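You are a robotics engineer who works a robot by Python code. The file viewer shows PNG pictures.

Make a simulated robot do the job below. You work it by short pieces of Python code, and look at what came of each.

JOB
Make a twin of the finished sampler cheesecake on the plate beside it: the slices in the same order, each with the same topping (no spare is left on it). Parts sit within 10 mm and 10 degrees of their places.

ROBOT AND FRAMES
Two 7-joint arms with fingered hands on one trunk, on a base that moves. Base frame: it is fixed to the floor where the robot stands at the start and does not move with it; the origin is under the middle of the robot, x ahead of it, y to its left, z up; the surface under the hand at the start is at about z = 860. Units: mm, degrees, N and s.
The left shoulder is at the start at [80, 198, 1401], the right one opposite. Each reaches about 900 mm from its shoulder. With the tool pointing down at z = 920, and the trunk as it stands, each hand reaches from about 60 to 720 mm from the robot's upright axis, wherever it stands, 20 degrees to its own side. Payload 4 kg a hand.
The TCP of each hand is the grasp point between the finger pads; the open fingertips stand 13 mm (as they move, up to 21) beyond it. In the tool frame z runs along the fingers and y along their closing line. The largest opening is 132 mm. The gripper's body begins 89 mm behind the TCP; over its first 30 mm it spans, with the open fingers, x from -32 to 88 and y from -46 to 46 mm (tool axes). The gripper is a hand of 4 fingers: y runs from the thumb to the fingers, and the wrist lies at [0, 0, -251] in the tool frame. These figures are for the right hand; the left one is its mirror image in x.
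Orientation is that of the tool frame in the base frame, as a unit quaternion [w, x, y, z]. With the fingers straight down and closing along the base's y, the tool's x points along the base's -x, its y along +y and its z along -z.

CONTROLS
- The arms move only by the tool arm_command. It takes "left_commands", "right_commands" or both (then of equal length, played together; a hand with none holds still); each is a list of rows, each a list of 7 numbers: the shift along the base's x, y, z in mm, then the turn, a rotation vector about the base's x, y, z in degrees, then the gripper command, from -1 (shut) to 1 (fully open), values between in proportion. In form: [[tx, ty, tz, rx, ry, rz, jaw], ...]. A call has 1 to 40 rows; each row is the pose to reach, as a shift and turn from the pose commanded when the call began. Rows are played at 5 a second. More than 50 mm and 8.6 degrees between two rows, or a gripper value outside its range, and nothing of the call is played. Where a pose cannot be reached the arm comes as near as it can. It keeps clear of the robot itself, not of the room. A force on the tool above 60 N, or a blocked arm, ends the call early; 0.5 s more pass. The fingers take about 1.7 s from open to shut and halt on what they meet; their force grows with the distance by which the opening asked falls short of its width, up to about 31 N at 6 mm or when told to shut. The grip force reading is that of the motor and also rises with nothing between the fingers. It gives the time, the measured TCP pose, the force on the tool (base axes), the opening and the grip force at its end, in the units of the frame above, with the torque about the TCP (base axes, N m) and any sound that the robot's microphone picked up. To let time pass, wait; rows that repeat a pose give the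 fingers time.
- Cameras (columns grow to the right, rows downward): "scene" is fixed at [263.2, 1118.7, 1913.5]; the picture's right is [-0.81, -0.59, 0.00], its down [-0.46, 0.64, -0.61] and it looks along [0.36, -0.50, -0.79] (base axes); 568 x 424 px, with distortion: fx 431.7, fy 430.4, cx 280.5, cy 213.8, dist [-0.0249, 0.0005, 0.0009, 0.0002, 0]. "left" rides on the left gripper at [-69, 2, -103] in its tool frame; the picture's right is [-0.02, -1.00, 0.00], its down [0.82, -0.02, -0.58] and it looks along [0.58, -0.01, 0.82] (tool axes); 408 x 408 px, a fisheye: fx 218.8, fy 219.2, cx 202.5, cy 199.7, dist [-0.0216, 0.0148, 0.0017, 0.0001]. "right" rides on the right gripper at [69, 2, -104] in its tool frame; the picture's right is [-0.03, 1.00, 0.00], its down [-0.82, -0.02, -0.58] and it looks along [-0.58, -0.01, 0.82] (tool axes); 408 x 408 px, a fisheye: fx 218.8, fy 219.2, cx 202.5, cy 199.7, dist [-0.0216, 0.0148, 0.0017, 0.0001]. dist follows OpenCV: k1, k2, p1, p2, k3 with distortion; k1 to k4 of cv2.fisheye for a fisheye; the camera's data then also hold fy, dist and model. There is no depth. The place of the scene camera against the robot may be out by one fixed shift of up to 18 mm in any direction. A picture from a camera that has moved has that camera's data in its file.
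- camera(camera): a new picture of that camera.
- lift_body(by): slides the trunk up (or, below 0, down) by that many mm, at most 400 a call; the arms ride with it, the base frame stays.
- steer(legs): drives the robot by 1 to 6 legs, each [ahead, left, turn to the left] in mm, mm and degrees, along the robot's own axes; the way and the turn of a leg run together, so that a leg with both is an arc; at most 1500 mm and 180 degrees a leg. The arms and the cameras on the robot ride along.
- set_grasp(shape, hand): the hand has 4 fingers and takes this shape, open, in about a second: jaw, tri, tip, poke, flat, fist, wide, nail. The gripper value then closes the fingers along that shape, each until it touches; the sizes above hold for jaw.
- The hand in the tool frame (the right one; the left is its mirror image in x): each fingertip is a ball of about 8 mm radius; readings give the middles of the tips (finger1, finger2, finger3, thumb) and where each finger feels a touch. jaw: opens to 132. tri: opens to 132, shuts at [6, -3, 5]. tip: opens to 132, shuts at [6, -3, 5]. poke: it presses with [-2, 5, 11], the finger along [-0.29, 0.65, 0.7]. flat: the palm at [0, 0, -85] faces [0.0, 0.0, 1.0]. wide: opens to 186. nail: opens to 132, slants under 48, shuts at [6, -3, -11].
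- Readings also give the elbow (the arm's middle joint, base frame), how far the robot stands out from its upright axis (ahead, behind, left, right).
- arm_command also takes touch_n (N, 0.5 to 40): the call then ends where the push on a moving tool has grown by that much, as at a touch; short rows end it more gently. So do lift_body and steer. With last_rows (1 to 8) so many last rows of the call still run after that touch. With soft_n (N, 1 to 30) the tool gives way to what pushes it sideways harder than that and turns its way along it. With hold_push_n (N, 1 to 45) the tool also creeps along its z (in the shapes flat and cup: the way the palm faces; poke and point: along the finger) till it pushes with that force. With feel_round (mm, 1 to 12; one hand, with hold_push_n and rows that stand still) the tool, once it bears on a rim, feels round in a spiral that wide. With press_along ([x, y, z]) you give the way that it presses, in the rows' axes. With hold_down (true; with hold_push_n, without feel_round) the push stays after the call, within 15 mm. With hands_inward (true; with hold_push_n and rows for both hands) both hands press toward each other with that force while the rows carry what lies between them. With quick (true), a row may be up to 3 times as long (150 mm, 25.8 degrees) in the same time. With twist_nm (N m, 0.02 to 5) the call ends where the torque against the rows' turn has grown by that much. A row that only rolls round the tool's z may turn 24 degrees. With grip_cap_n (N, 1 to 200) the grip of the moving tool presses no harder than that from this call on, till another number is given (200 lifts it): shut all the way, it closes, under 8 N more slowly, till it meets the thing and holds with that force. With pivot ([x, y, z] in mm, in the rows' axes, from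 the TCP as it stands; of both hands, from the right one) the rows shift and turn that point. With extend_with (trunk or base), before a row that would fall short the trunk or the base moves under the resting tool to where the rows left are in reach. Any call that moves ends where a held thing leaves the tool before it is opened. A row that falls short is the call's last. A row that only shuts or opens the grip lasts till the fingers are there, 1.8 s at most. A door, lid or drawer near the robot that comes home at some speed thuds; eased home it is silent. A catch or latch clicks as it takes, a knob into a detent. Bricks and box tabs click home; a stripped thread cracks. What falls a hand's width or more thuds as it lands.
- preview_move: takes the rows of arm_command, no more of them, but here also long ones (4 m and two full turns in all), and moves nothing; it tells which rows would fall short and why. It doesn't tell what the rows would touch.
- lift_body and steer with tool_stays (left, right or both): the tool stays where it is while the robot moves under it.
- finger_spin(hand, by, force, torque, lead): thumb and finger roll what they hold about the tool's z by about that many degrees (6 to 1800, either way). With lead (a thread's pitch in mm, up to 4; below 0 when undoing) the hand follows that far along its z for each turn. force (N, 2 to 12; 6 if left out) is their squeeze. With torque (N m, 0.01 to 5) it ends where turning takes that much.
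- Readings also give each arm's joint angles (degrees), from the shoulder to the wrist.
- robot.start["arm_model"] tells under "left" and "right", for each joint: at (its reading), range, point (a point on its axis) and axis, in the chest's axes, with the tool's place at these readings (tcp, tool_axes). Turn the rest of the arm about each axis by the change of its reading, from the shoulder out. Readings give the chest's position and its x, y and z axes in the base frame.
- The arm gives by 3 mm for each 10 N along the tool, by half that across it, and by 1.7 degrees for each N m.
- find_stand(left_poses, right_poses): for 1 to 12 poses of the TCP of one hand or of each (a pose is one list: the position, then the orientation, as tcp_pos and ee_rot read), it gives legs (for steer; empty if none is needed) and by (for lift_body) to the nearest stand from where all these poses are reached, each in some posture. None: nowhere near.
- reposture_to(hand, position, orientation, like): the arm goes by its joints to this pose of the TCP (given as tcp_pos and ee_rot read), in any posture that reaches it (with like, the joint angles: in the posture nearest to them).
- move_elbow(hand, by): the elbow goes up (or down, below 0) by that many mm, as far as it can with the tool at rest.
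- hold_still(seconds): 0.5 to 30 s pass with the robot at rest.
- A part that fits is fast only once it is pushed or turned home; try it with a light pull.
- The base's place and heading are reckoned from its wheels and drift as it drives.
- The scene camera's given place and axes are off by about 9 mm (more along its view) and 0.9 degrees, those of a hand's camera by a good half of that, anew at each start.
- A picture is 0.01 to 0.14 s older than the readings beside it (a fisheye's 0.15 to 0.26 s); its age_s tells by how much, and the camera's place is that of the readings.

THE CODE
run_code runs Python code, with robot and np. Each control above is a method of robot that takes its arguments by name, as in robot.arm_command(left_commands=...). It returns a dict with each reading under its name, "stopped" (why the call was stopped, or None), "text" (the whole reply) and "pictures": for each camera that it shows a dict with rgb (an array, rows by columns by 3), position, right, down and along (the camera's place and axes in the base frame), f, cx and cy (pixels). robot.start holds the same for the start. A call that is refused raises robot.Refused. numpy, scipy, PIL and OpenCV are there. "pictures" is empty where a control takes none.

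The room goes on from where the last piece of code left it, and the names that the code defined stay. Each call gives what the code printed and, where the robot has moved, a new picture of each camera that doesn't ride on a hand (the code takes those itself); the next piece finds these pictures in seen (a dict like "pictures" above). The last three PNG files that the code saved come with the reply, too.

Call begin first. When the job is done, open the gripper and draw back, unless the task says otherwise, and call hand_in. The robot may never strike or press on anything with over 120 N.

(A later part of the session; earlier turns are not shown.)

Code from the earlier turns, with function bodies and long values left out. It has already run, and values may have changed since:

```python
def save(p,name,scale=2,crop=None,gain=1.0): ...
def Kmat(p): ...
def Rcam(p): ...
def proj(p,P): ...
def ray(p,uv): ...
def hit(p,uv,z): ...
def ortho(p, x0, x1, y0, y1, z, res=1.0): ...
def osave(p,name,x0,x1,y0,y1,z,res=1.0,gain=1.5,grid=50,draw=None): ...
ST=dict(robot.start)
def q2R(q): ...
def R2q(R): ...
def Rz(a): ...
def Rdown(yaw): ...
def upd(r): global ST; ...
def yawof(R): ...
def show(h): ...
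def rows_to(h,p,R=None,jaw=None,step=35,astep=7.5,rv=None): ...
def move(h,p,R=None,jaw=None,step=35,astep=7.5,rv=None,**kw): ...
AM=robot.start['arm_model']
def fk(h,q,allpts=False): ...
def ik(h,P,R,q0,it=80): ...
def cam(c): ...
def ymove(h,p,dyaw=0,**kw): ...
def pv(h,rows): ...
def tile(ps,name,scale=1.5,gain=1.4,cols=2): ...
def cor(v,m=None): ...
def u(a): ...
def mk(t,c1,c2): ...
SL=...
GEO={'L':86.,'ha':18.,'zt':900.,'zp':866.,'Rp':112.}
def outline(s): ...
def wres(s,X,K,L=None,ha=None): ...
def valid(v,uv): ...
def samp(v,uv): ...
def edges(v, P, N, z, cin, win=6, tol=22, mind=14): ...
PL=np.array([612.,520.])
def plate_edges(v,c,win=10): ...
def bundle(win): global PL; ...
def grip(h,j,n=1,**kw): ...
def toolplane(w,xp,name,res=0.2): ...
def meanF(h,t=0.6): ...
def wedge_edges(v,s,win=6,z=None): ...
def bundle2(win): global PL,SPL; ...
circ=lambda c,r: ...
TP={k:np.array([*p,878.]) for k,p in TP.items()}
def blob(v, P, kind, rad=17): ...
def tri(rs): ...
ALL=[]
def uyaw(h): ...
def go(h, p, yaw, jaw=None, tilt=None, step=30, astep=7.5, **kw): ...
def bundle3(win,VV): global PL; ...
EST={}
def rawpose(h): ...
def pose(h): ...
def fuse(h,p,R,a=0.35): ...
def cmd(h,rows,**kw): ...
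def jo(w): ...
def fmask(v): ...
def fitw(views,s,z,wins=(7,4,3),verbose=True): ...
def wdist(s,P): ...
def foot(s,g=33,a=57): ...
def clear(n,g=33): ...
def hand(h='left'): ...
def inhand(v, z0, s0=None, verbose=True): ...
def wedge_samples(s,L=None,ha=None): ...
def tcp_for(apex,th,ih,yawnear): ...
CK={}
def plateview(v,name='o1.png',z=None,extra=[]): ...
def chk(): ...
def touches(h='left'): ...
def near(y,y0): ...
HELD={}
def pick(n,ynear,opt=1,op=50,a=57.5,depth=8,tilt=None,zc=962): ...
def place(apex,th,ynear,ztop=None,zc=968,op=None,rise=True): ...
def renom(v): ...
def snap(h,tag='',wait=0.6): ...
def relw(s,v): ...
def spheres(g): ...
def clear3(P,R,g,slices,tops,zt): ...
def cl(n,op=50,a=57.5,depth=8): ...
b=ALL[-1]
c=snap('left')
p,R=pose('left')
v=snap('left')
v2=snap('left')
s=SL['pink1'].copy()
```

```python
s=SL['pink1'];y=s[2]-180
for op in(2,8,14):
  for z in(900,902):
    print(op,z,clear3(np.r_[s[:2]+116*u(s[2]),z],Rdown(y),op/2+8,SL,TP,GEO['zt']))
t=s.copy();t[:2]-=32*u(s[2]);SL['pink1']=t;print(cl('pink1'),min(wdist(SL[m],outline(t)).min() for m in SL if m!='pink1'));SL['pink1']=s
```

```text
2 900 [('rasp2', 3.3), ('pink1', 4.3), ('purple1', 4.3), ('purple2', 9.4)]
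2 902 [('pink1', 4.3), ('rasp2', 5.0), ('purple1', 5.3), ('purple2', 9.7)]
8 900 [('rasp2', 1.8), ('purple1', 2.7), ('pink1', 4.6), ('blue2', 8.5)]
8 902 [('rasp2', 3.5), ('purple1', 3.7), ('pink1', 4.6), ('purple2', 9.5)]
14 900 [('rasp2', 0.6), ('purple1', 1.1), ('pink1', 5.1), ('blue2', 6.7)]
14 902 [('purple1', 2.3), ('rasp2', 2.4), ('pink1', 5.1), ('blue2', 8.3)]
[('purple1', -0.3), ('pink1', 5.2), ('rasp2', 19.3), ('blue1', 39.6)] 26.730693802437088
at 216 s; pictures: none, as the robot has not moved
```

```python
s=SL['pink1'];y=near(s[2]-180,-25);xy=s[:2]+116*u(s[2])
go('left',[*xy,962],y,jaw=jo(4));chk();grip('left',jo(4),3);v=snap('left');hand()
go('left',[*xy,922],y,step=15);chk()
go('left',[*xy,902],y,step=3,touch_n=3);chk();hand()
a=snap('left')
go('left',[*(xy-22*u(s[2])),901],y,step=3,touch_n=5);chk();hand()
go('left',[*(xy-47*u(s[2])),898],y,step=3,touch_n=5);chk();hand()
b=snap('left')
go('left',[*(xy-42*u(s[2])),898],y,step=3);go('left',[*(xy-42*u(s[2])),962],y,step=15);grip('left',jo(50),3)
v=snap('left');t=s.copy();t[:2]-=42*u(s[2]);SL['pink1']=fitw([v],t,GEO['zt'],wins=(10,7,4,3));print(t,cl('pink1'))
tile([a,b,v],'t.png',scale=1.25,gain=1.7,cols=3)
```

```text
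tips [[-18.1, 9.3, 4.5], [17.5, 10.0, 4.9], [18.3, -10.5, 5.0], [-19.2, -9.6, 4.7]] open 4.5 gf 0.1 F [-0.6, 0.7, -0.1] []
 tips [[-18.1, 9.3, 4.5], [17.5, 10.0, 4.9], [18.3, -10.5, 5.0], [-19.2, -9.6, 4.7]] open 4.5 gf 0.1 F [-0.1, 0.0, 0.9] []
 tips [[-18.1, 9.3, 4.5], [17.5, 10.0, 4.9], [18.3, -10.5, 5.0], [-19.2, -9.6, 4.7]] open 5.1 gf 0.1 F [-0.2, -0.3, -0.3] []
 tips [[-18.1, 9.3, 4.5], [17.5, 10.0, 4.9], [18.3, -10.5, 5.0], [-19.2, -9.6, 4.7]] open 5.2 gf 0.0 F [-0.6, 0.9, 0.0] []
fit [752.6 752.5 152.6] n [18, 18, 10] med 0.06
[749.49897771 752.25462831 152.61791707] [('pink1', 5.2), ('purple1', 7.6), ('rasp2', 30.5), ('blue1', 34.0)]
at 235 s; pictures: scene, t.png
```

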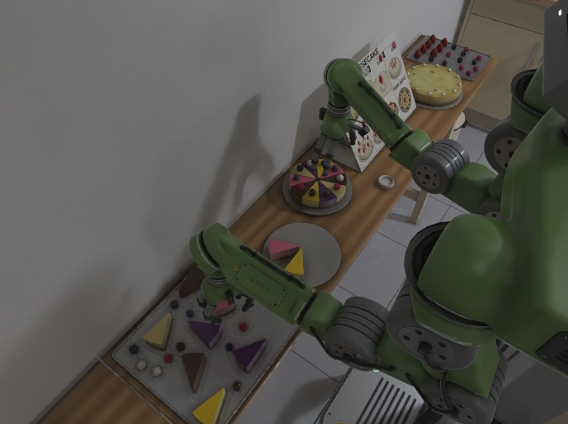

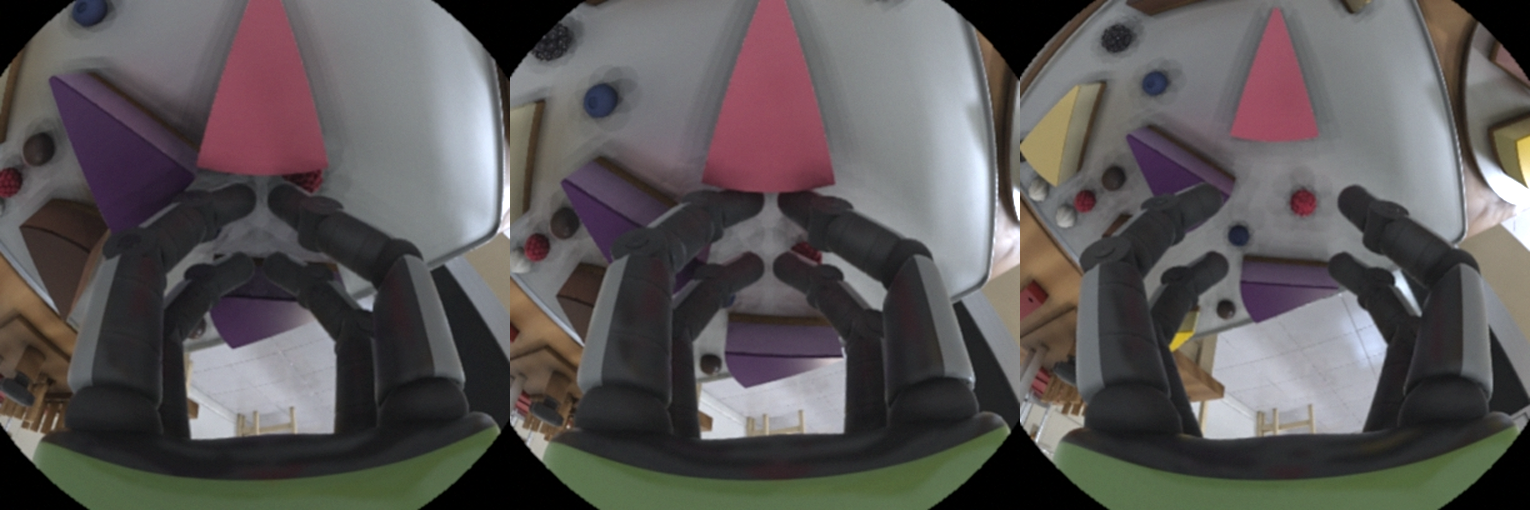

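```python
b,c=pick('pink1',-25);show('left')
tile([b,c],'t.png',scale=1.5,gain=1.7)
```

```text
fit [751.4 752.6 152.3] n [18, 13, 0] med 0.13
 tips [[-17.8, 25.3, 5.0], [18.8, 6.3, 5.3], [17.9, -5.4, 4.8], [-19.1, -24.7, 5.3]] open 21.5 gf 6.1 F [-0.7, -0.6, -0.8] ['left_touch: [[-17.2, 19.4, 5.3], -, -, [-17.0, -19.6, 4.4]]']
fit [751.4 752.1 151.7] n [8, 9, 0] med 0.06
fit [752.  753.3 153.6] n [3, 5, 0] med 0.06
 tips [[-17.8, 25.3, 5.0], [18.8, 6.3, 5.3], [17.9, -5.4, 4.8], [-19.1, -24.7, 5.3]] open 21.7 gf 6.2 F [0.1, 0.1, -0.4] ['left_touch: [[-16.7, 19.8, 4.2], -, -, [-16.1, -19.2, 4.9]]']
in hand [ 75.6  -0.4 179.4] [ 75.6   0.7 181. ]
left p [684.6 787.5 962.7] yaw -27.5 z [ 0.     0.001 -1.   ] F [0.1, 0.1, -0.4] open 21.7 gf 6.2 q [0.6, -15.5, 88.1, 26.9, 42.8, -123.3, 104.7] elb [372.3, 780.2, 1202.1]
at 248 s; pictures: scene, t.png
```

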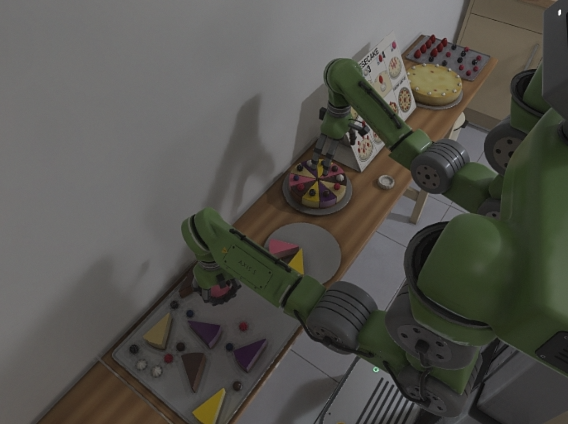

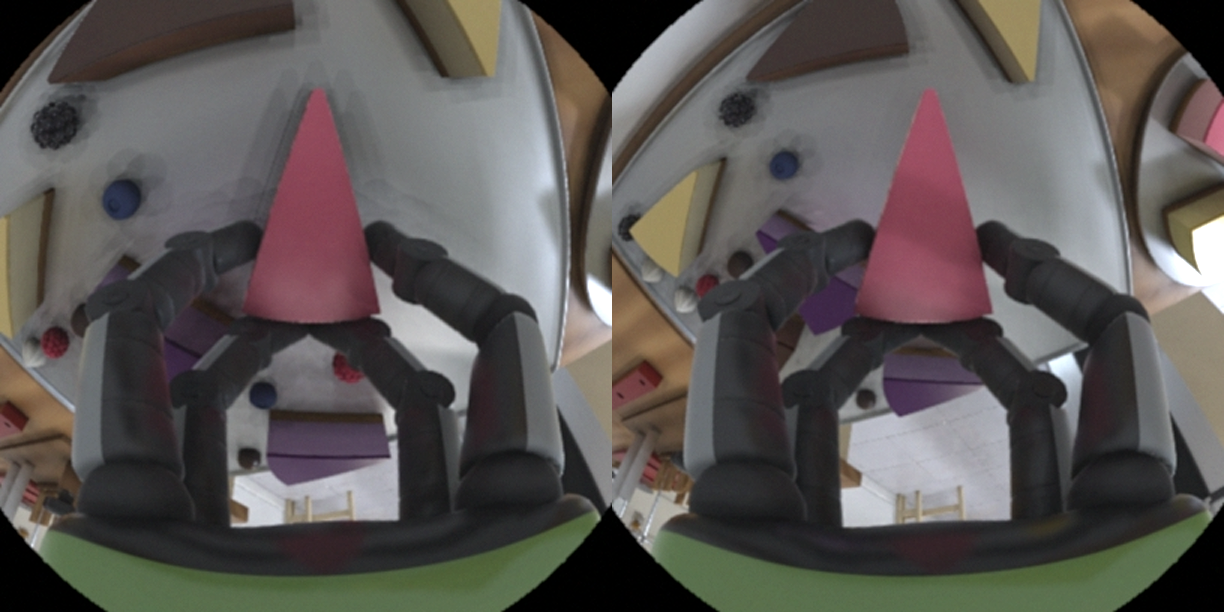

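```python
go('right',[640,240,1050],0,jaw=0);show('right')
v,CK[7]=place(PL+4*u(252),252,-288);del SL['pink1'];show('left');plateview(v)
for n in SL: print(n,cl(n))
```

```text
right p [ 640.6  239.8 1049.5] yaw 0.0 z [ 0.001 -0.001 -1.   ] F [0.3, -0.4, -0.2] open 89.9 gf 0.1 q [20.6, -17.8, 93.6, 37.9, 61.6, -149.9, -48.7] elb [363.2, 345.0, 1215.3]
fit [619.6 526.  250.7] n [7, 6, 0] med 0.12
STOPPED: stopped in row 10 (left hand): the force on the tool changed by as much as was asked; the commanded pose now lies on the row's line, as far along as the tool got
down at -0.2502317094963473
[-0.01 -0.12 -0.06]
 tips [[-17.9, 32.6, 4.6], [17.8, 32.5, 3.9], [18.7, -30.5, 5.0], [-19.7, -33.6, 5.5]] open 48.3 gf 0.1 F [0.4, 0.1, -0.5] []
fit [618.6 528.2 251.7] n [9, 2, 0] med 0.03
err [-0.2  1.3 -0.3]
left p [594.1 455.7 966.6] yaw 71.8 z [-0.002 -0.001 -1.   ] F [-0.2, 0.0, -0.6] open 48.9 gf 0.2 q [-43.3, 2.9, 55.9, 50.0, 54.1, -139.8, -101.2] elb [377.2, 665.8, 1152.8]
cream1 [('rasp1', 3.0), ('cream1', 5.2), ('black1', 6.4), ('choc1', 11.1)]
brown1 [('wall', -11.6), ('brown1', 5.2), ('cream2', 19.2), ('blue1', 56.8)]
cream2 [('brown1', 2.1), ('cream2', 5.2), ('wall', 10.0), ('black2', 101.0)]
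purple1 [('purple1', 5.2), ('brown2', 6.1), ('rasp2', 19.4), ('blue2', 23.5)]
brown2 [('purple1', -2.8), ('brown2', 5.2), ('choc1', 8.0), ('rasp1', 11.5)]
purple2 [('purple2', 5.2), ('blue2', 10.3), ('choc2', 11.0), ('purple1', 23.5)]
yellow1 [('yellow1', 5.2), ('brown2', 9.7), ('choc2', 63.1), ('mer2', 102.0)]
at 271 s; pictures: scene, o1.png
```

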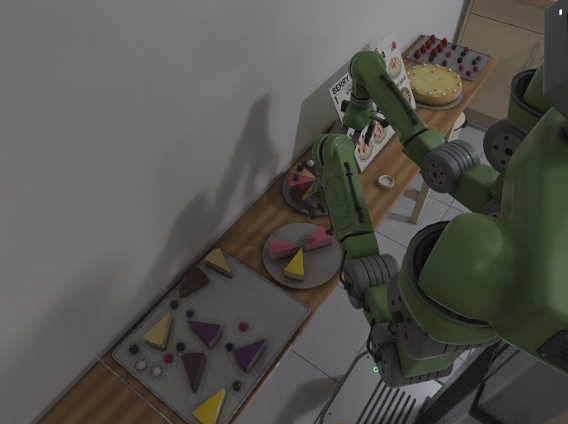

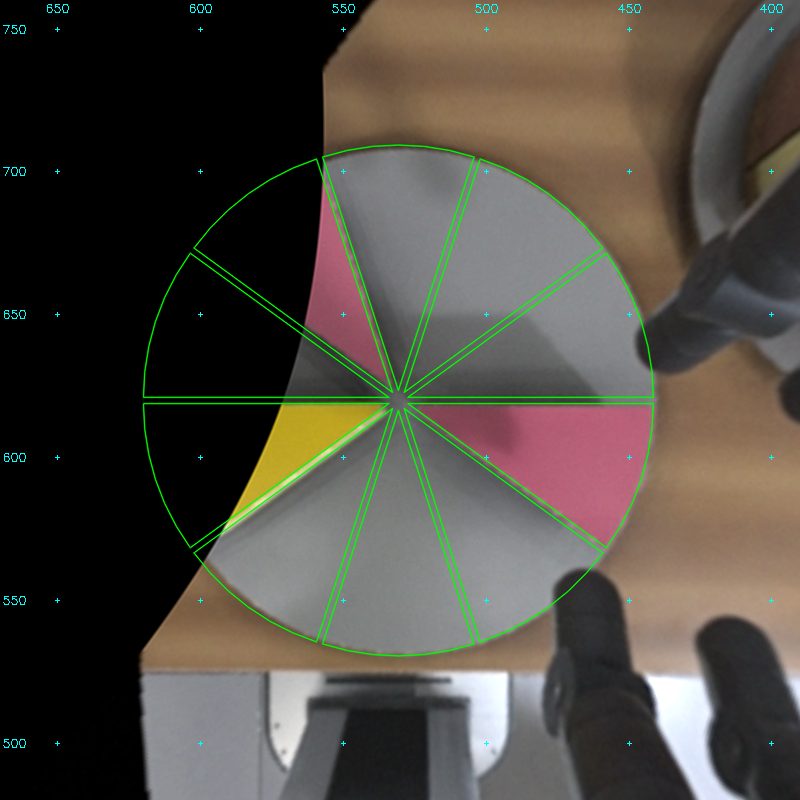

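```python
print(clear3(np.r_[PL+79*u(324),904.3],Rdown(144),32,CK,{},912.3))
b,c=pick('purple1',5);show('left')
v,CK[9]=place(PL+4*u(324),324,-216);del SL['purple1'];show('left');plateview(v)
tile([b,c],'t.png',scale=1.2,gain=1.7)
```

```text
[(1, 17.4), (7, 17.9), (3, 62.6), ('wall', 110.9)]
fit [ 733.   872.8 -171.7] n [18, 16, 6] med 0.16
Traceback (most recent call last):
  File "code35", line 3, in <module>
    b,c=pick('purple1',5);show('left')
        ~~~~^^^^^^^^^^^^^
  File "code24", line 19, in pick
    assert np.linalg.norm(s2[:2]-s[:2])<4 and abs(s2[2]-s[2])<3,(s,s2)
           ^^^^^^^^^^^^^^^^^^^^^^^^^^^^^^^^^^^^^^^^^^^^^^^^^^^^
AssertionError: (array([ 727.55278176,  866.60337096, -175.39347924]), array([ 733.02879489,  872.80612775, -171.66199542]))
at 281 s; pictures: scene
```

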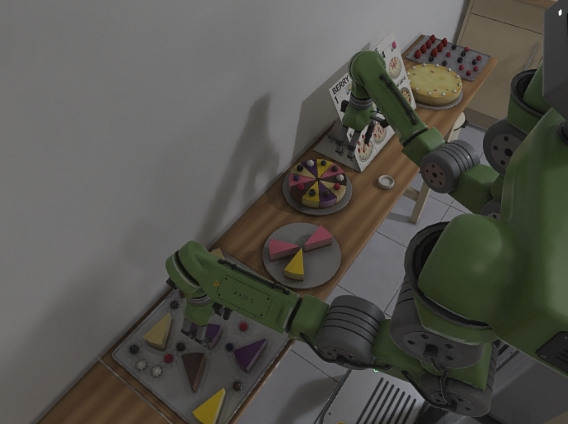

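```python
v=ALL[-1];SL['purple1']=fitw([v],[733,872.8,-171.7],GEO['zt']);print(cl('purple1'))
osave(cor(v),'o1.png',540,820,740,1040,GEO['zt'],0.33,1.7,draw=[outline(s) for s in SL.values()]+[circ(p,8) for p in foot(SL['purple1'])[::3]])
```

```text
fit [ 733.   872.8 -171.7] n [18, 16, 6] med 0.16
[('brown2', 3.7), ('purple1', 5.2), ('rasp2', 24.5), ('blue2', 27.8)]
at 281 s; pictures: o1.png
```

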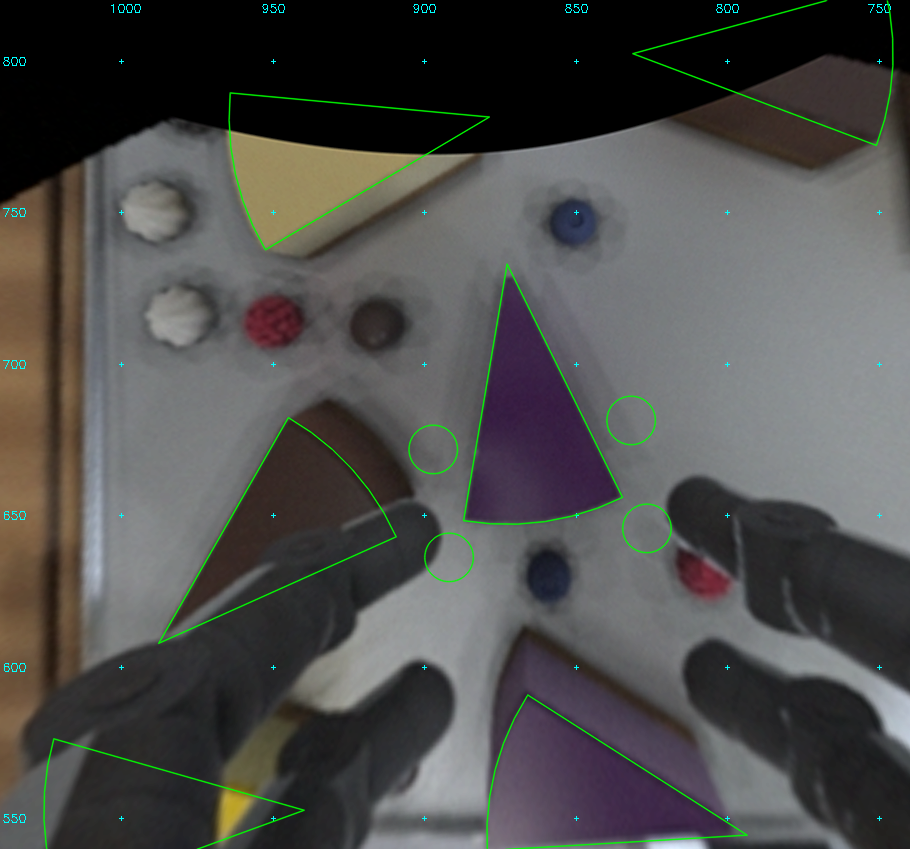

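```python
b,c=pick('purple1',5,op=48);show('left')
v,CK[9]=place(PL+4*u(324),324,-216);del SL['purple1'];show('left');plateview(v)
tile([b,c],'t.png',scale=1.2,gain=1.7)
```

```text
fit [ 733.8  872.9 -171.5] n [18, 16, 5] med 0.13
 tips [[-18.4, 27.3, 5.2], [17.7, 6.2, 5.6], [17.9, -7.2, 6.0], [-20.0, -24.8, 4.1]] open 22.2 gf 5.4 F [-0.3, -0.7, -0.8] ['left_touch: [[-16.0, 19.2, 5.0], -, -, [-16.4, -18.2, 5.5]]']
fit [ 732.4  873.1 -172.1] n [9, 8, 0] med 0.07
fit [ 732.9  874.  -171.9] n [8, 8, 0] med 0.02
 tips [[-17.7, 25.8, 5.7], [18.2, 3.9, 5.2], [18.1, -8.1, 5.5], [-19.9, -22.7, 5.1]] open 20.4 gf 5.9 F [-0.4, -0.6, -0.8] ['left_touch: [[-16.0, 19.6, 5.4], -, -, [-17.0, -18.6, 4.5]]']
in hand [ 74.1  -0.6 179.4] [ 74.    0.3 179.7]
left p [659.7 862.9 961.6] yaw 8.4 z [-0.005  0.    -1.   ] F [-0.4, -0.6, -0.8] open 20.4 gf 5.9 q [11.0, -21.1, 96.1, 21.8, 40.9, -120.1, 128.1] elb [358.6, 799.6, 1213.4]
fit [624.4 528.4 323.5] n [7, 10, 0] med 0.06
STOPPED: stopped in row 9 (left hand): the force on the tool changed by as much as was asked; the commanded pose now lies on the row's line, as far along as the tool got
down at -0.7821576825017473
[-0.03 -0.09  0.45]
 tips [[-18.6, 32.6, 4.6], [17.2, 32.1, 5.8], [17.5, -31.7, 5.1], [-17.8, -32.3, 5.2]] open 47.8 gf 0.0 F [0.1, 0.5, -0.3] []
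fit [623.9 529.  322.9] n [18, 6, 0] med 0.04
err [ 0.6  0.6 -1.1]
left p [681.8 483.6 964.9] yaw 144.6 z [ 0.001 -0.002 -1.   ] F [0.4, -0.8, -0.3] open 47.7 gf 0.1 q [-34.6, 15.5, 54.3, 31.7, 44.7, -126.2, -46.3] elb [427.6, 659.2, 1193.2]
at 311 s; pictures: scene, o1.png, t.png
```

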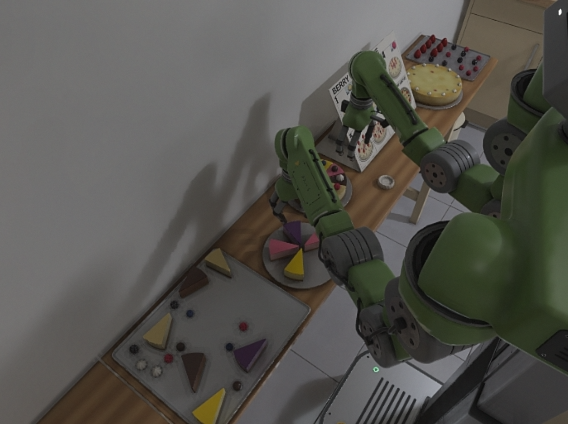

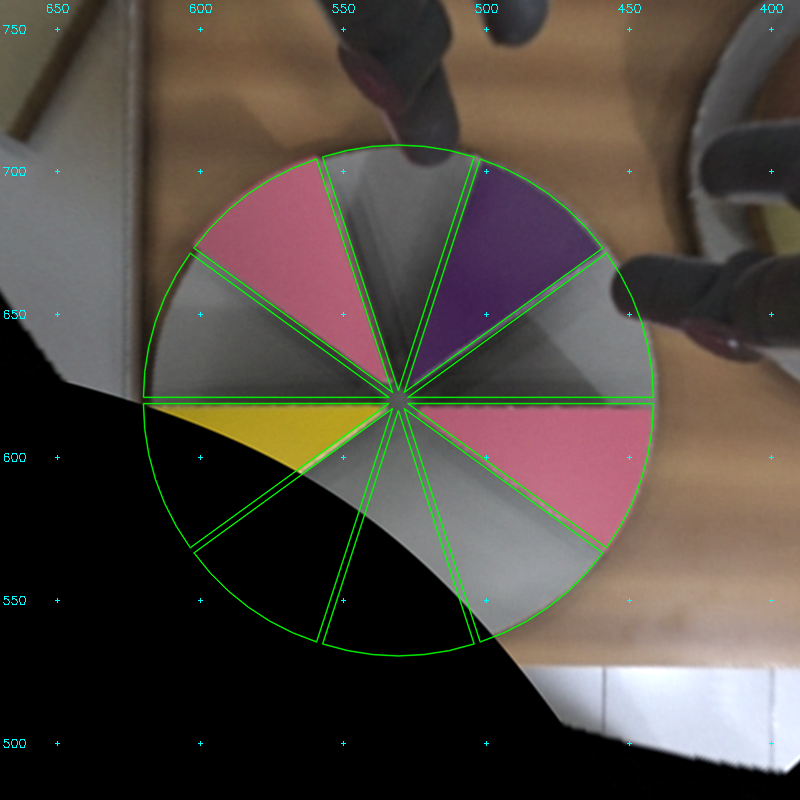

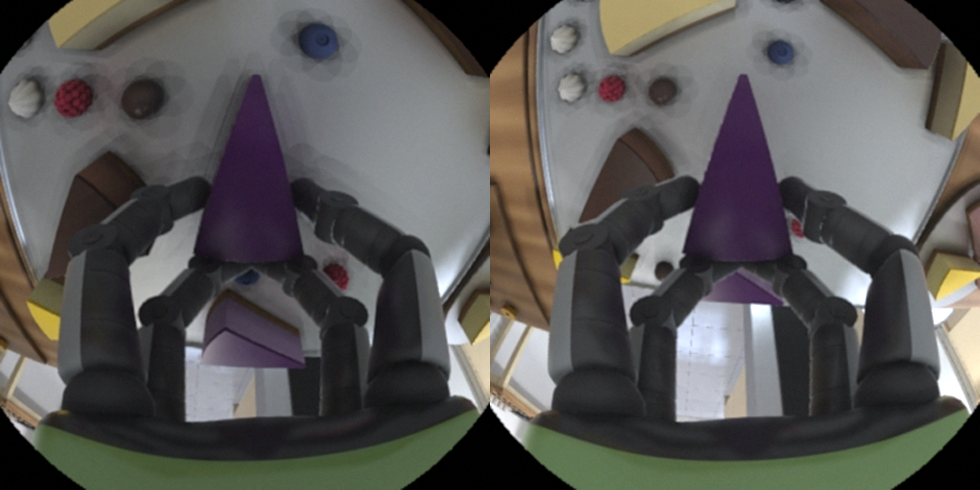

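```python
print(cl('cream1',48,57.5,6.5))
go('left',[700,800,975],-240)
b,c=pick('cream1',-257,opt=2,op=48,depth=6.5);show('left')
tile([ALL[-3],b,c],'t.png',scale=1.25,gain=1.7,cols=3)
```

```text
[('cream1', 4.4), ('rasp1', 4.7), ('black1', 7.7), ('choc1', 12.7)]
fit [781.5 878.7 102.6] n [15, 15, 9] med 0.23
 tips [[-17.9, 6.5, 4.2], [17.7, 25.7, 5.2], [17.5, -23.8, 4.6], [-18.3, -5.1, 4.2]] open 10.5 gf 5.5 F [-0.8, -1.0, -0.2] ['left_touch: [-, [17.1, 18.6, 5.3], [17.5, -18.4, 5.0], -]']
fit [782.  880.5 103.4] n [5, 9, 0] med 0.10
fit [780.1 880.8 102.3] n [11, 10, 0] med 0.11
 tips [[-17.9, 6.5, 4.2], [17.7, 25.7, 5.2], [17.5, -23.8, 4.6], [-18.3, -5.1, 4.2]] open 10.5 gf 5.9 F [0.6, -0.5, -1.6] ['left_touch: [-, [17.5, 19.3, 5.6], [17.4, -17.9, 5.0], -]']
in hand [-73.5   0.    0.6] [-73.1   0.5  -0.1]
left p [764.8 952.3 963.1] yaw 102.5 z [ 0.001 -0.002 -1.   ] F [0.6, -0.5, -1.6] open 10.5 gf 5.9 q [18.4, 24.3, 38.7, 40.2, 46.9, -129.4, -139.6] elb [472.5, 856.7, 1182.0]
at 326 s; pictures: scene, t.png
```

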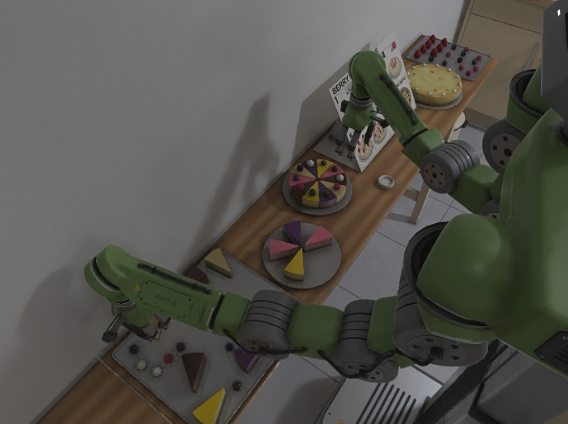

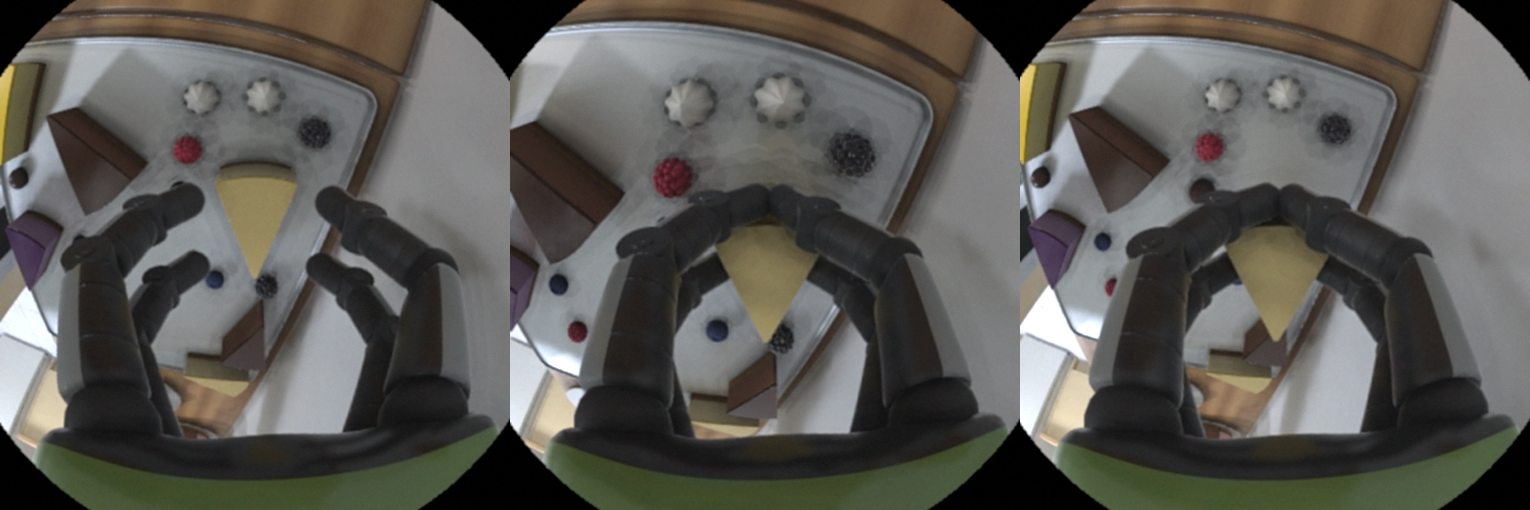

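```python
HELD['rel'][0]=-74.3
v,CK[5]=place(PL+4*u(180),180,-180);del SL['cream1'];show('left')
go('left',[660,531,985],-180,jaw=1);v=snap('left')
go('left',[620,490,985],-90);v2=snap('left')
GEO['zs']=912.0
for k in sorted(CK):
    CK[k]=fitw([v,v2],CK[k],GEO['zs'],verbose=False);d=CK[k][:2]-PL;print(k,'radial %.1f lateral %.1f angle %.1f'%(d@u(36*k),d@u(36*k+90),CK[k][2]-36*k))
plateview(v)
```

```text
fit [614.6 530.6 179.9] n [10, 8, 0] med 0.12
STOPPED: stopped in row 10 (left hand): the force on the tool changed by as much as was asked; the commanded pose now lies on the row's line, as far along as the tool got
down at -1.2255326825016937
[-0.5   0.16 -0.1 ]
 tips [[-18.4, 32.2, 5.1], [18.2, 31.9, 5.0], [17.9, -32.2, 4.4], [-18.0, -32.2, 4.7]] open 48.1 gf 0.1 F [0.4, 0.7, 0.1] []
fit [617.1 532.  180.1] n [17, 15, 10] med 0.15
err [1.1 1.3 0.1]
left p [541.9 532.  968.1] yaw 179.5 z [-0.    -0.001 -1.   ] F [-0.1, 0.1, 0.6] open 48.1 gf 0.1 q [-40.7, -31.9, 94.1, 40.1, 45.8, -128.1, -4.3] elb [306.9, 729.3, 1190.0]
1 radial 3.4 lateral -0.6 angle 1.0
3 radial 3.9 lateral 1.6 angle -0.0
5 radial 3.0 lateral 0.7 angle -0.8
7 radial 3.5 lateral -1.2 angle -0.2
9 radial 3.6 lateral 0.5 angle -1.3
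at 348 s; pictures: scene, o1.png
```

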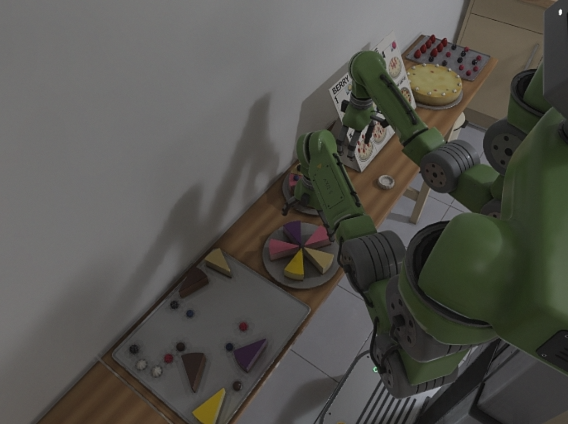

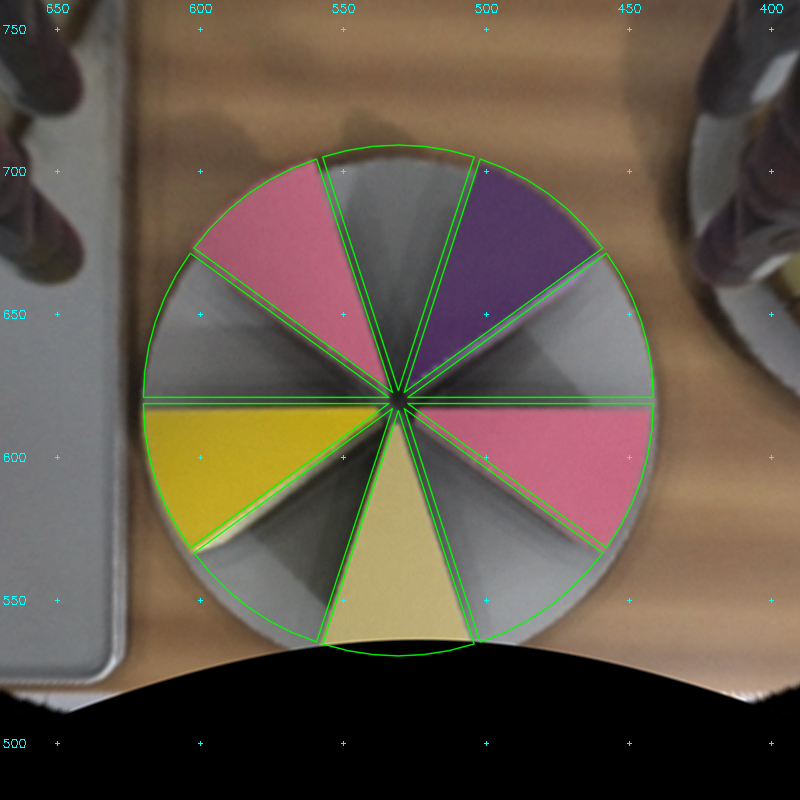

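```python
for r0 in(36,38,40,42):
    print(r0,[clear3(np.r_[PL+(r0+74.8)*u(144),904.3],Rdown(-36),g,CK,{},912.3)[0] for g in(25,31)])
print('push',clear3(np.r_[PL+(3.5+113)*u(144),893],Rdown(-36),13,CK,{},912.3))
def pvgo(h,pts):
    # preview a list of (p,yaw)
    p0,Rc=pose(h);y0=uyaw(h);rows=[];pp,yy=p0,y0
    for p,y in pts:
        n=int(max(1,np.ceil(abs(y-yy)/45),np.ceil(np.linalg.norm(np.array(p)-pp)/100)))
        for i in range(1,n+1):
            t=i/n;rows.append([*map(float,pp+(np.array(p)-pp)*t-p0),0,0,float(yy+(y-yy)*t-y0),0.])
        pp,yy=np.array(p,float),y
    print(robot.preview_move(**{h+'_commands':rows})['text'].split('\n'+h+' fingertips')[0])
pvgo('left',[([564,867,962],-105),([564,867,896],-105),([564,867,968],-105),([*(PL+115*u(144)),968],-36),([*(PL+115*u(144)),904],-36),([*(PL+156*u(144)),930],-36),([*(PL+156*u(144)),893],-36),([*(PL+116*u(144)),893],-36)])
pvgo('left',[([*(PL+115*u(216)),968],-324),([*(PL+115*u(216)),904],-324),([*(PL+156*u(216)),930],-324),([*(PL+156*u(216)),893],-324),([*(PL+116*u(216)),893],-324)])
```

```text
36 [(3, -1.4), (3, -0.5)]
38 [(3, 0.6), (3, 1.3)]
40 [(3, 2.6), (3, 3.2)]
42 [(3, 4.6), (3, 5.2)]
push [(3, 3.8), (5, 5.4), (7, 89.1), (1, 90.3)]
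every row is in reach
every row is in reach
at 348 s; pictures: scene
```

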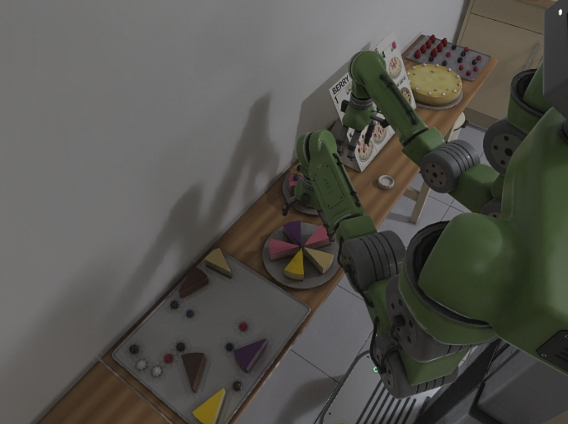

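```python
go('left',[600,760,968],-105,jaw=jo(50))
b,c=pick('purple2',-105);show('left')
def gapline(k):
    # middle line of the gap between the two neighbours: angle and lateral offset at r=60
    a,b=CK[(k-1)%10],CK[(k+1)%10];th=36*k
    pa=a[:2]+60*u(a[2]+18);pb=b[:2]+60*u(b[2]-18);m=(pa+pb)/2-PL
    return float(m@u(th+90))
print(gapline(4))
ap=PL+41*u(144)+gapline(4)*u(234)
v,CK[4]=place(ap,144,-36,op=46);del SL['purple2'];show('left');plateview(v)
tile([b,c],'t.png',scale=1.2,gain=1.7)
```

```text
STOPPED: stopped in row 3 (left hand): the arm was blocked (arm near the robot's body); the commanded pose is now the measured one
Traceback (most recent call last):
  File "code41", line 3, in <module>
    b,c=pick('purple2',-105);show('left')
        ~~~~^^^^^^^^^^^^^^^^
  File "code24", line 17, in pick
    go('left',tp(s,y,zc),y,jaw=jo(op),tilt=tilt,step=30);chk()
                                                         ~~~^^
  File "code24", line 3, in chk
    if ST['stopped']: raise RuntimeError(ST['stopped'])
                      ^^^^^^^^^^^^^^^^^^^^^^^^^^^^^^^^^
RuntimeError: stopped in row 3 (left hand): the arm was blocked (arm near the robot's body); the commanded pose is now the measured one
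at 352 s; pictures: scene
```

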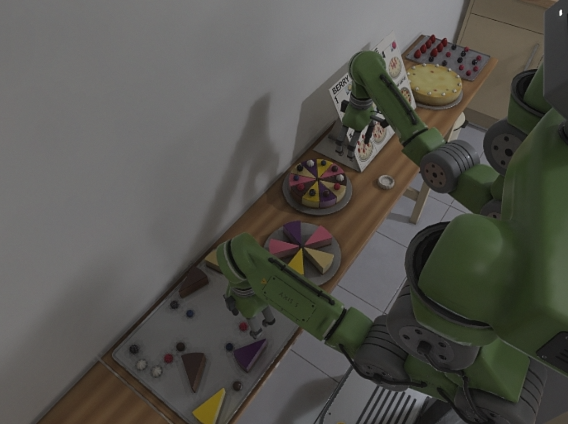

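```python
show('left');print(ST['chest position'],ST['trunk travel left (down, up)'],ST['left_ft_force'])
print(robot.preview_move(left_commands=rows_to('left',[564,867,962]))['text'])
# family of postures for the target
Ca=np.array(ST['chest axes']);
for cz in(1380,1428):
  for P in([564,867,962],[564,867,896],[494,622,930],[494,622,900]):
    Pc=Ca@(np.array(P)-[172.6,582,cz]);out=[]
    for q2 in(-45,-35,-25,-15):
        rg=AM['left']['range'][1];AM['left']['range'][1]=[q2-3.01,q2+3.01]
        q,e=ik('left',Pc,Rdown(-105),[0,q2,70,60,55,-140,20]);AM['left']['range'][1]=rg
        out.append((q[1:6].round().astype(int).tolist(),round(e)))
    print(cz,P,out)
```

```text
left p [587.6 795.1 965.7] yaw -104.8 z [ 0.  0. -1.] F [0.2, 0.8, 0.6] open 50.2 gf 0.0 q [2.4, -45.7, 96.0, 53.3, 47.2, -130.2, 29.6] elb [279.8, 781.5, 1182.8]
[172.8, 583.0, 1378.0] [-788.0, 52.0] [0.2, 0.8, 0.6]
every row is in reach
left fingertips at the last pose, as now bent (base frame): [[591.0, 841.0, 958.0], [600.0, 876.0, 958.0], [536.0, 893.0, 958.0], [527.0, 858.0, 958.0]]
1380 [564, 867, 962] [([-45, 89, 61, 50, -134], 0), ([-35, 71, 76, 60, -148], 0), ([-25, 54, 89, 72, -161], 5), ([-15, 31, 106, 72, -161], 24)]
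1380 [564, 867, 896] [([-45, 87, 52, 38, -115], 0), ([-35, 66, 71, 46, -128], 0), ([-25, 47, 86, 53, -139], 0), ([-15, 29, 98, 60, -148], 0)]
1380 [494, 622, 930] [([-45, 72, 80, 51, -136], 0), ([-35, 55, 92, 60, -148], 0), ([-25, 39, 104, 72, -161], 0), ([-15, 17, 118, 72, -161], 13)]
1380 [494, 622, 900] [([-45, 70, 76, 45, -127], 0), ([-35, 53, 90, 52, -137], 0), ([-25, 36, 102, 59, -147], 0), ([-15, 18, 113, 67, -156], 0)]
1428 [564, 867, 962] [([-45, 87, 55, 41, -121], 0), ([-35, 67, 73, 49, -133], 0), ([-25, 49, 87, 57, -145], 0), ([-15, 31, 100, 67, -155], 0)]
1428 [564, 867, 896] [([-45, 92, 36, 31, -99], 11), ([-35, 66, 62, 38, -114], 0), ([-25, 45, 79, 43, -124], 0), ([-15, 26, 93, 48, -131], 0)]
1428 [494, 622, 930] [([-45, 70, 74, 42, -122], 0), ([-35, 52, 88, 48, -132], 0), ([-25, 34, 100, 54, -140], 0), ([-15, 16, 111, 60, -147], 0)]
1428 [494, 622, 900] [([-45, 70, 68, 37, -114], 0), ([-35, 51, 83, 43, -123], 0), ([-25, 32, 96, 47, -131], 0), ([-15, 14, 108, 51, -136], 0)]
at 352 s; pictures: scene
```

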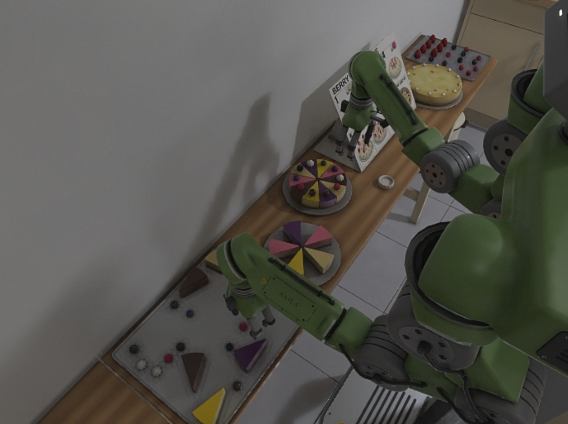

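```python
def resync():
    for h in('left','right'): EST[h]=rawpose(h)
upd(robot.lift_body(by=40));resync();show('left')
go('left',[590,795,965],uyaw('left'));show('left')
upd(robot.move_elbow(hand='left',by=-55));resync();show('left');print(ST['chest position'])
```

```text
left p [ 587.2  795.9 1006.4] yaw -104.8 z [ 0.  0. -1.] F [0.7, 0.0, 0.4] open 50.2 gf 0.0 q [2.5, -45.8, 96.3, 53.3, 47.3, -130.4, 29.7] elb [282.2, 780.3, 1217.6]
left p [589.7 795.3 964.9] yaw -104.8 z [ 0.  0. -1.] F [-0.1, 0.2, -0.1] open 50.2 gf 0.2 q [2.3, -42.7, 88.9, 54.5, 44.2, -125.5, 26.7] elb [282.2, 782.6, 1193.9]
left p [589.3 795.8 964.9] yaw -105.1 z [ 0.002  0.001 -1.   ] F [0.6, 0.3, -0.5] open 50.2 gf 0.1 q [2.3, -30.5, 65.6, 75.8, 56.8, -143.7, 39.3] elb [289.6, 783.6, 1144.2]
[172.4, 582.0, 1401.9]
at 355 s; pictures: scene
```

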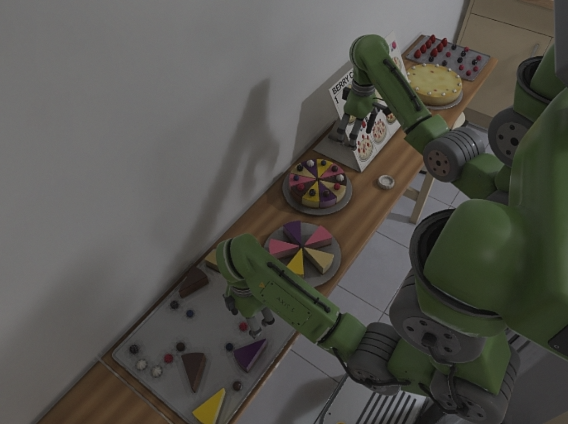

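```python
def elbow(lim=-30):
    q=ST['left_joint angles']
    if q[1]<lim and q[5]>-150:
        p,R=pose('left');upd(robot.move_elbow(hand='left',by=-35));fuse('left',p,R);print('elbow',ST['left_joint angles'],ST['chest position'])
go('left',[566,865,962],-105);chk();show('left');elbow()
b,c=pick('purple2',-105);show('left')
tile([b,c],'t.png',scale=1.2,gain=1.7)
```

```text
left p [565.9 864.2 961.9] yaw -105.0 z [ 0.    -0.001 -1.   ] F [-0.4, 0.0, -0.6] open 50.2 gf 0.1 q [14.6, -32.7, 64.4, 79.3, 57.3, -144.1, 27.4] elb [276.8, 789.5, 1138.0]
elbow [14.5, -31.4, 62.5, 81.6, 60.1, -147.8, 30.4] [171.3, 581.6, 1398.7]
fit [543.6 793.2  75.3] n [18, 18, 6] med 0.27
 tips [[-17.9, 25.5, 5.4], [17.8, 5.4, 5.3], [18.1, -6.1, 5.4], [-18.2, -25.0, 4.9]] open 21.5 gf 6.0 F [-0.1, 0.1, -0.2] ['left_touch: [[-17.4, 19.5, 4.9], -, -, [-17.4, -19.6, 4.5]]']
fit [543.7 794.6  74.9] n [9, 10, 0] med 0.06
fit [544.4 793.8  75. ] n [9, 11, 0] med 0.03
 tips [[-17.9, 25.5, 5.4], [17.8, 5.4, 5.3], [18.1, -6.1, 5.4], [-18.2, -25.0, 4.9]] open 21.9 gf 6.2 F [0.2, 1.0, -1.3] ['left_touch: [[-16.3, 19.4, 5.2], -, -, [-16.9, -19.0, 4.7]]']
in hand [ 75.7  -0.7 179.4] [ 75.8  -0.6 179.6]
left p [564.  867.  961.5] yaw -104.5 z [-0.001 -0.001 -1.   ] F [0.2, 1.0, -1.3] open 21.9 gf 6.2 q [15.2, -32.1, 63.6, 80.6, 59.1, -146.6, 29.2] elb [276.5, 786.8, 1131.9]
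at 368 s; pictures: scene, t.png
```

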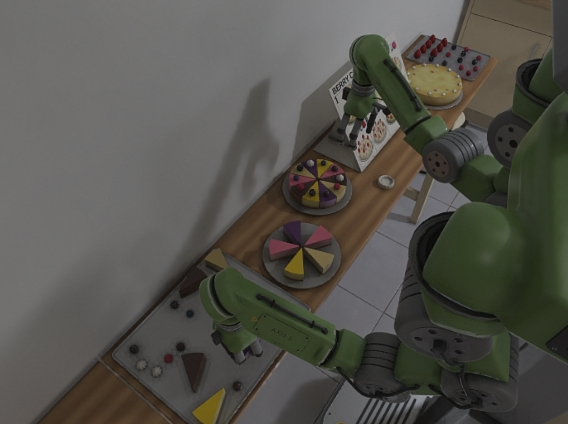

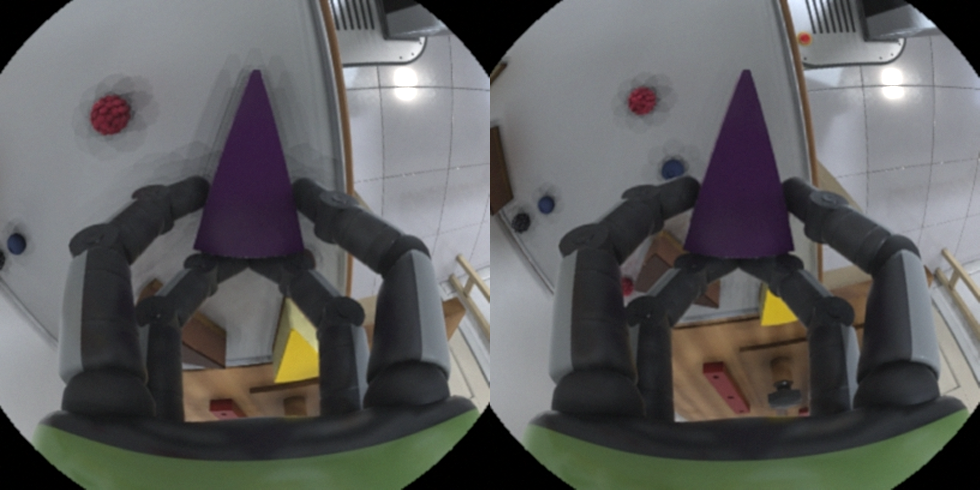

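```python
def gapline(k):
    a,b=CK[(k-1)%10],CK[(k+1)%10];th=36*k
    pa=a[:2]+60*u(a[2]+18);pb=b[:2]+60*u(b[2]-18);m=(pa+pb)/2-PL
    return float(m@u(th+90))
print(gapline(4))
go('left',[590,730,968],-70,step=22);chk();show('left')
ap=PL+41*u(144)+gapline(4)*u(234)
v,CK[4]=place(ap,144,-36,op=46);del SL['purple2'];show('left');plateview(v)
```

```text
0.19754354778449862
left p [589.9 729.3 968.1] yaw -70.2 z [ 0.001  0.003 -1.   ] F [0.2, 0.1, -0.9] open 21.9 gf 7.0 q [-9.3, -35.4, 76.8, 66.8, 52.1, -138.4, 81.3] elb [289.8, 774.3, 1159.0]
fit [586.2 555.1 143.7] n [7, 7, 0] med 0.06
STOPPED: stopped in row 8 (left hand): the force on the tool changed by as much as was asked; the commanded pose now lies on the row's line, as far along as the tool got
down at 0.7026298174982912
[-0.22  0.69  1.54]
 tips [[-18.3, 30.5, 4.9], [18.2, 31.3, 4.7], [18.0, -31.0, 4.5], [-18.0, -31.2, 5.3]] open 46.4 gf 0.0 F [0.0, -0.6, -0.3] []
fit [588.  555.3 143.3] n [18, 16, 5] med 0.19
err [ 1.3  0.6 -0.7]
left p [526.2 599.7 965.8] yaw -35.5 z [-0.003 -0.002 -1.   ] F [1.0, 1.1, -0.2] open 46.3 gf 0.0 q [-33.4, -44.3, 88.2, 59.6, 47.4, -130.2, 134.8] elb [269.7, 767.6, 1182.8]
at 383 s; pictures: scene, o1.png
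```

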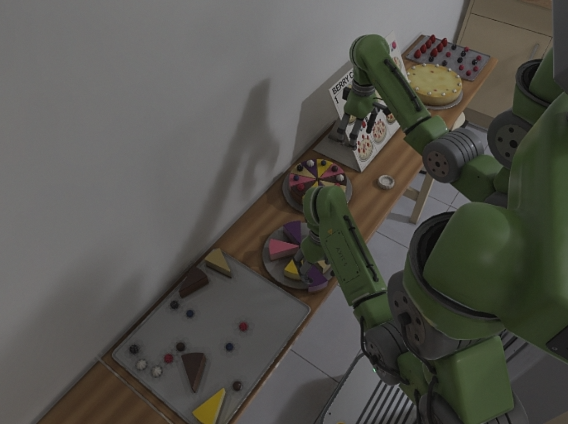

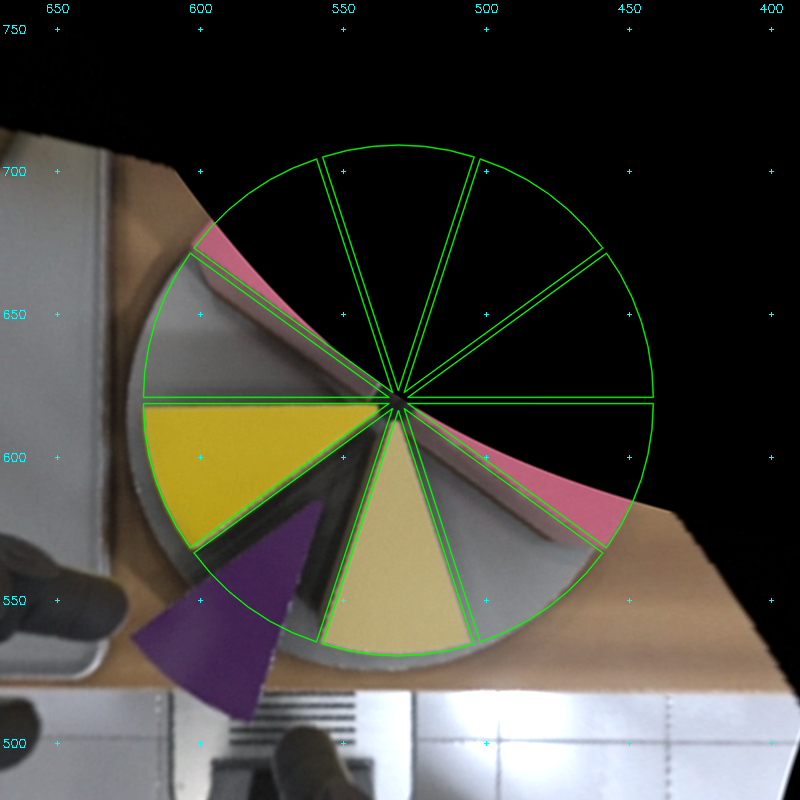

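```python
PUSH=113.6
def push_in(k,ynear,rfin=4.0,zt=900,opt=1):
    th=36*k;y=near(th+(180 if opt==1 else 0),ynear);s=CK[k];lat=gapline(k)
    r0=(s[:2]-PL)@u(th);l0=(s[:2]+86*u(s[2])-PL)@u(th+90)
    P=lambda r,l,z:np.r_[PL+(r+PUSH)*u(th)+l*u(th+90),z]
    go('left',P(r0+6,l0,940),y,jaw=jo(10),step=15);chk();grip('left',jo(10),2);show('left')
    go('left',P(r0+6,l0,zt),y,step=5,touch_n=4);chk()
    go('left',P(rfin+6,lat,zt),y,step=2.5,touch_n=4);chk()
    return finish(k,y,rfin,zt)
def radial(v,k):
    s=fitw([v],CK[k],GEO['zs'],wins=(5,3,3),verbose=False);return s
def finish(k,y,rfin,zt):
    th=36*k;p,_=pose('left');CK[k]=np.r_[p[:2]-PUSH*u(th),th]
    v=snap('left');s=fitw([v],CK[k],GEO['zs'],wins=(5,3,3));r=(s[:2]-PL)@u(th);print('r',r,'offset',(v['tcp'][:2]-s[:2])@u(th))
    d=float(np.clip(r-rfin,2,9))
    go('left',p-np.r_[d*u(th),0],y,step=1.5,touch_n=3);print(meanF('left'))
    v2=snap('left');p,_=pose('left')
    go('left',p+np.r_[5*u(th),0],y,step=3);go('left',np.r_[p[:2]+5*u(th),935],y,step=10)
    go('left',np.r_[PL+75*u(th),968],y,jaw=jo(70),step=20);v3=snap('left')
    CK[k]=np.r_[s[:2]-d*u(th),s[2]]
    for j in((k-1)%10,k,(k+1)%10):
        CK[j]=fitw([v3],CK[j],GEO['zs'],wins=(4,3),verbose=False);e=CK[j][:2]-PL;print(j,'radial %.1f lateral %.1f angle %.1f'%(e@u(36*j),e@u(36*j+90),CK[j][2]-36*j))
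    return v,v2,v3
go('left',[526,600,940],-36);elbow();elbow()
vs=push_in(4,-36);tile(vs,'t.png',scale=1.25,gain=1.6,cols=3);plateview(vs[-1])
```

```text
elbow [-33.6, -42.8, 83.5, 59.8, 43.8, -125.2, 131.3] [170.9, 582.0, 1397.4]
elbow [-33.6, -42.8, 83.5, 59.8, 43.8, -125.2, 131.3] [170.9, 582.0, 1397.4]
left p [492.3 626.9 940.1] yaw -36.0 z [ 0.003  0.001 -1.   ] F [0.7, 0.0, 0.7] open 10.6 gf 0.0 q [-32.6, -54.6, 85.4, 69.3, 43.4, -124.5, 129.9] elb [231.6, 791.0, 1173.9]
fit [609.1 536.1 143.3] n [15, 15, 0] med 0.07
r 11.953785889183768 offset 110.7429100255736
[ 0.33  0.06 -0.4 ]
3 radial 2.5 lateral 0.9 angle 0.6
4 radial 3.5 lateral 2.2 angle -0.3
5 radial 3.3 lateral -0.0 angle 0.0
at 400 s; pictures: scene, t.png, o1.png
```

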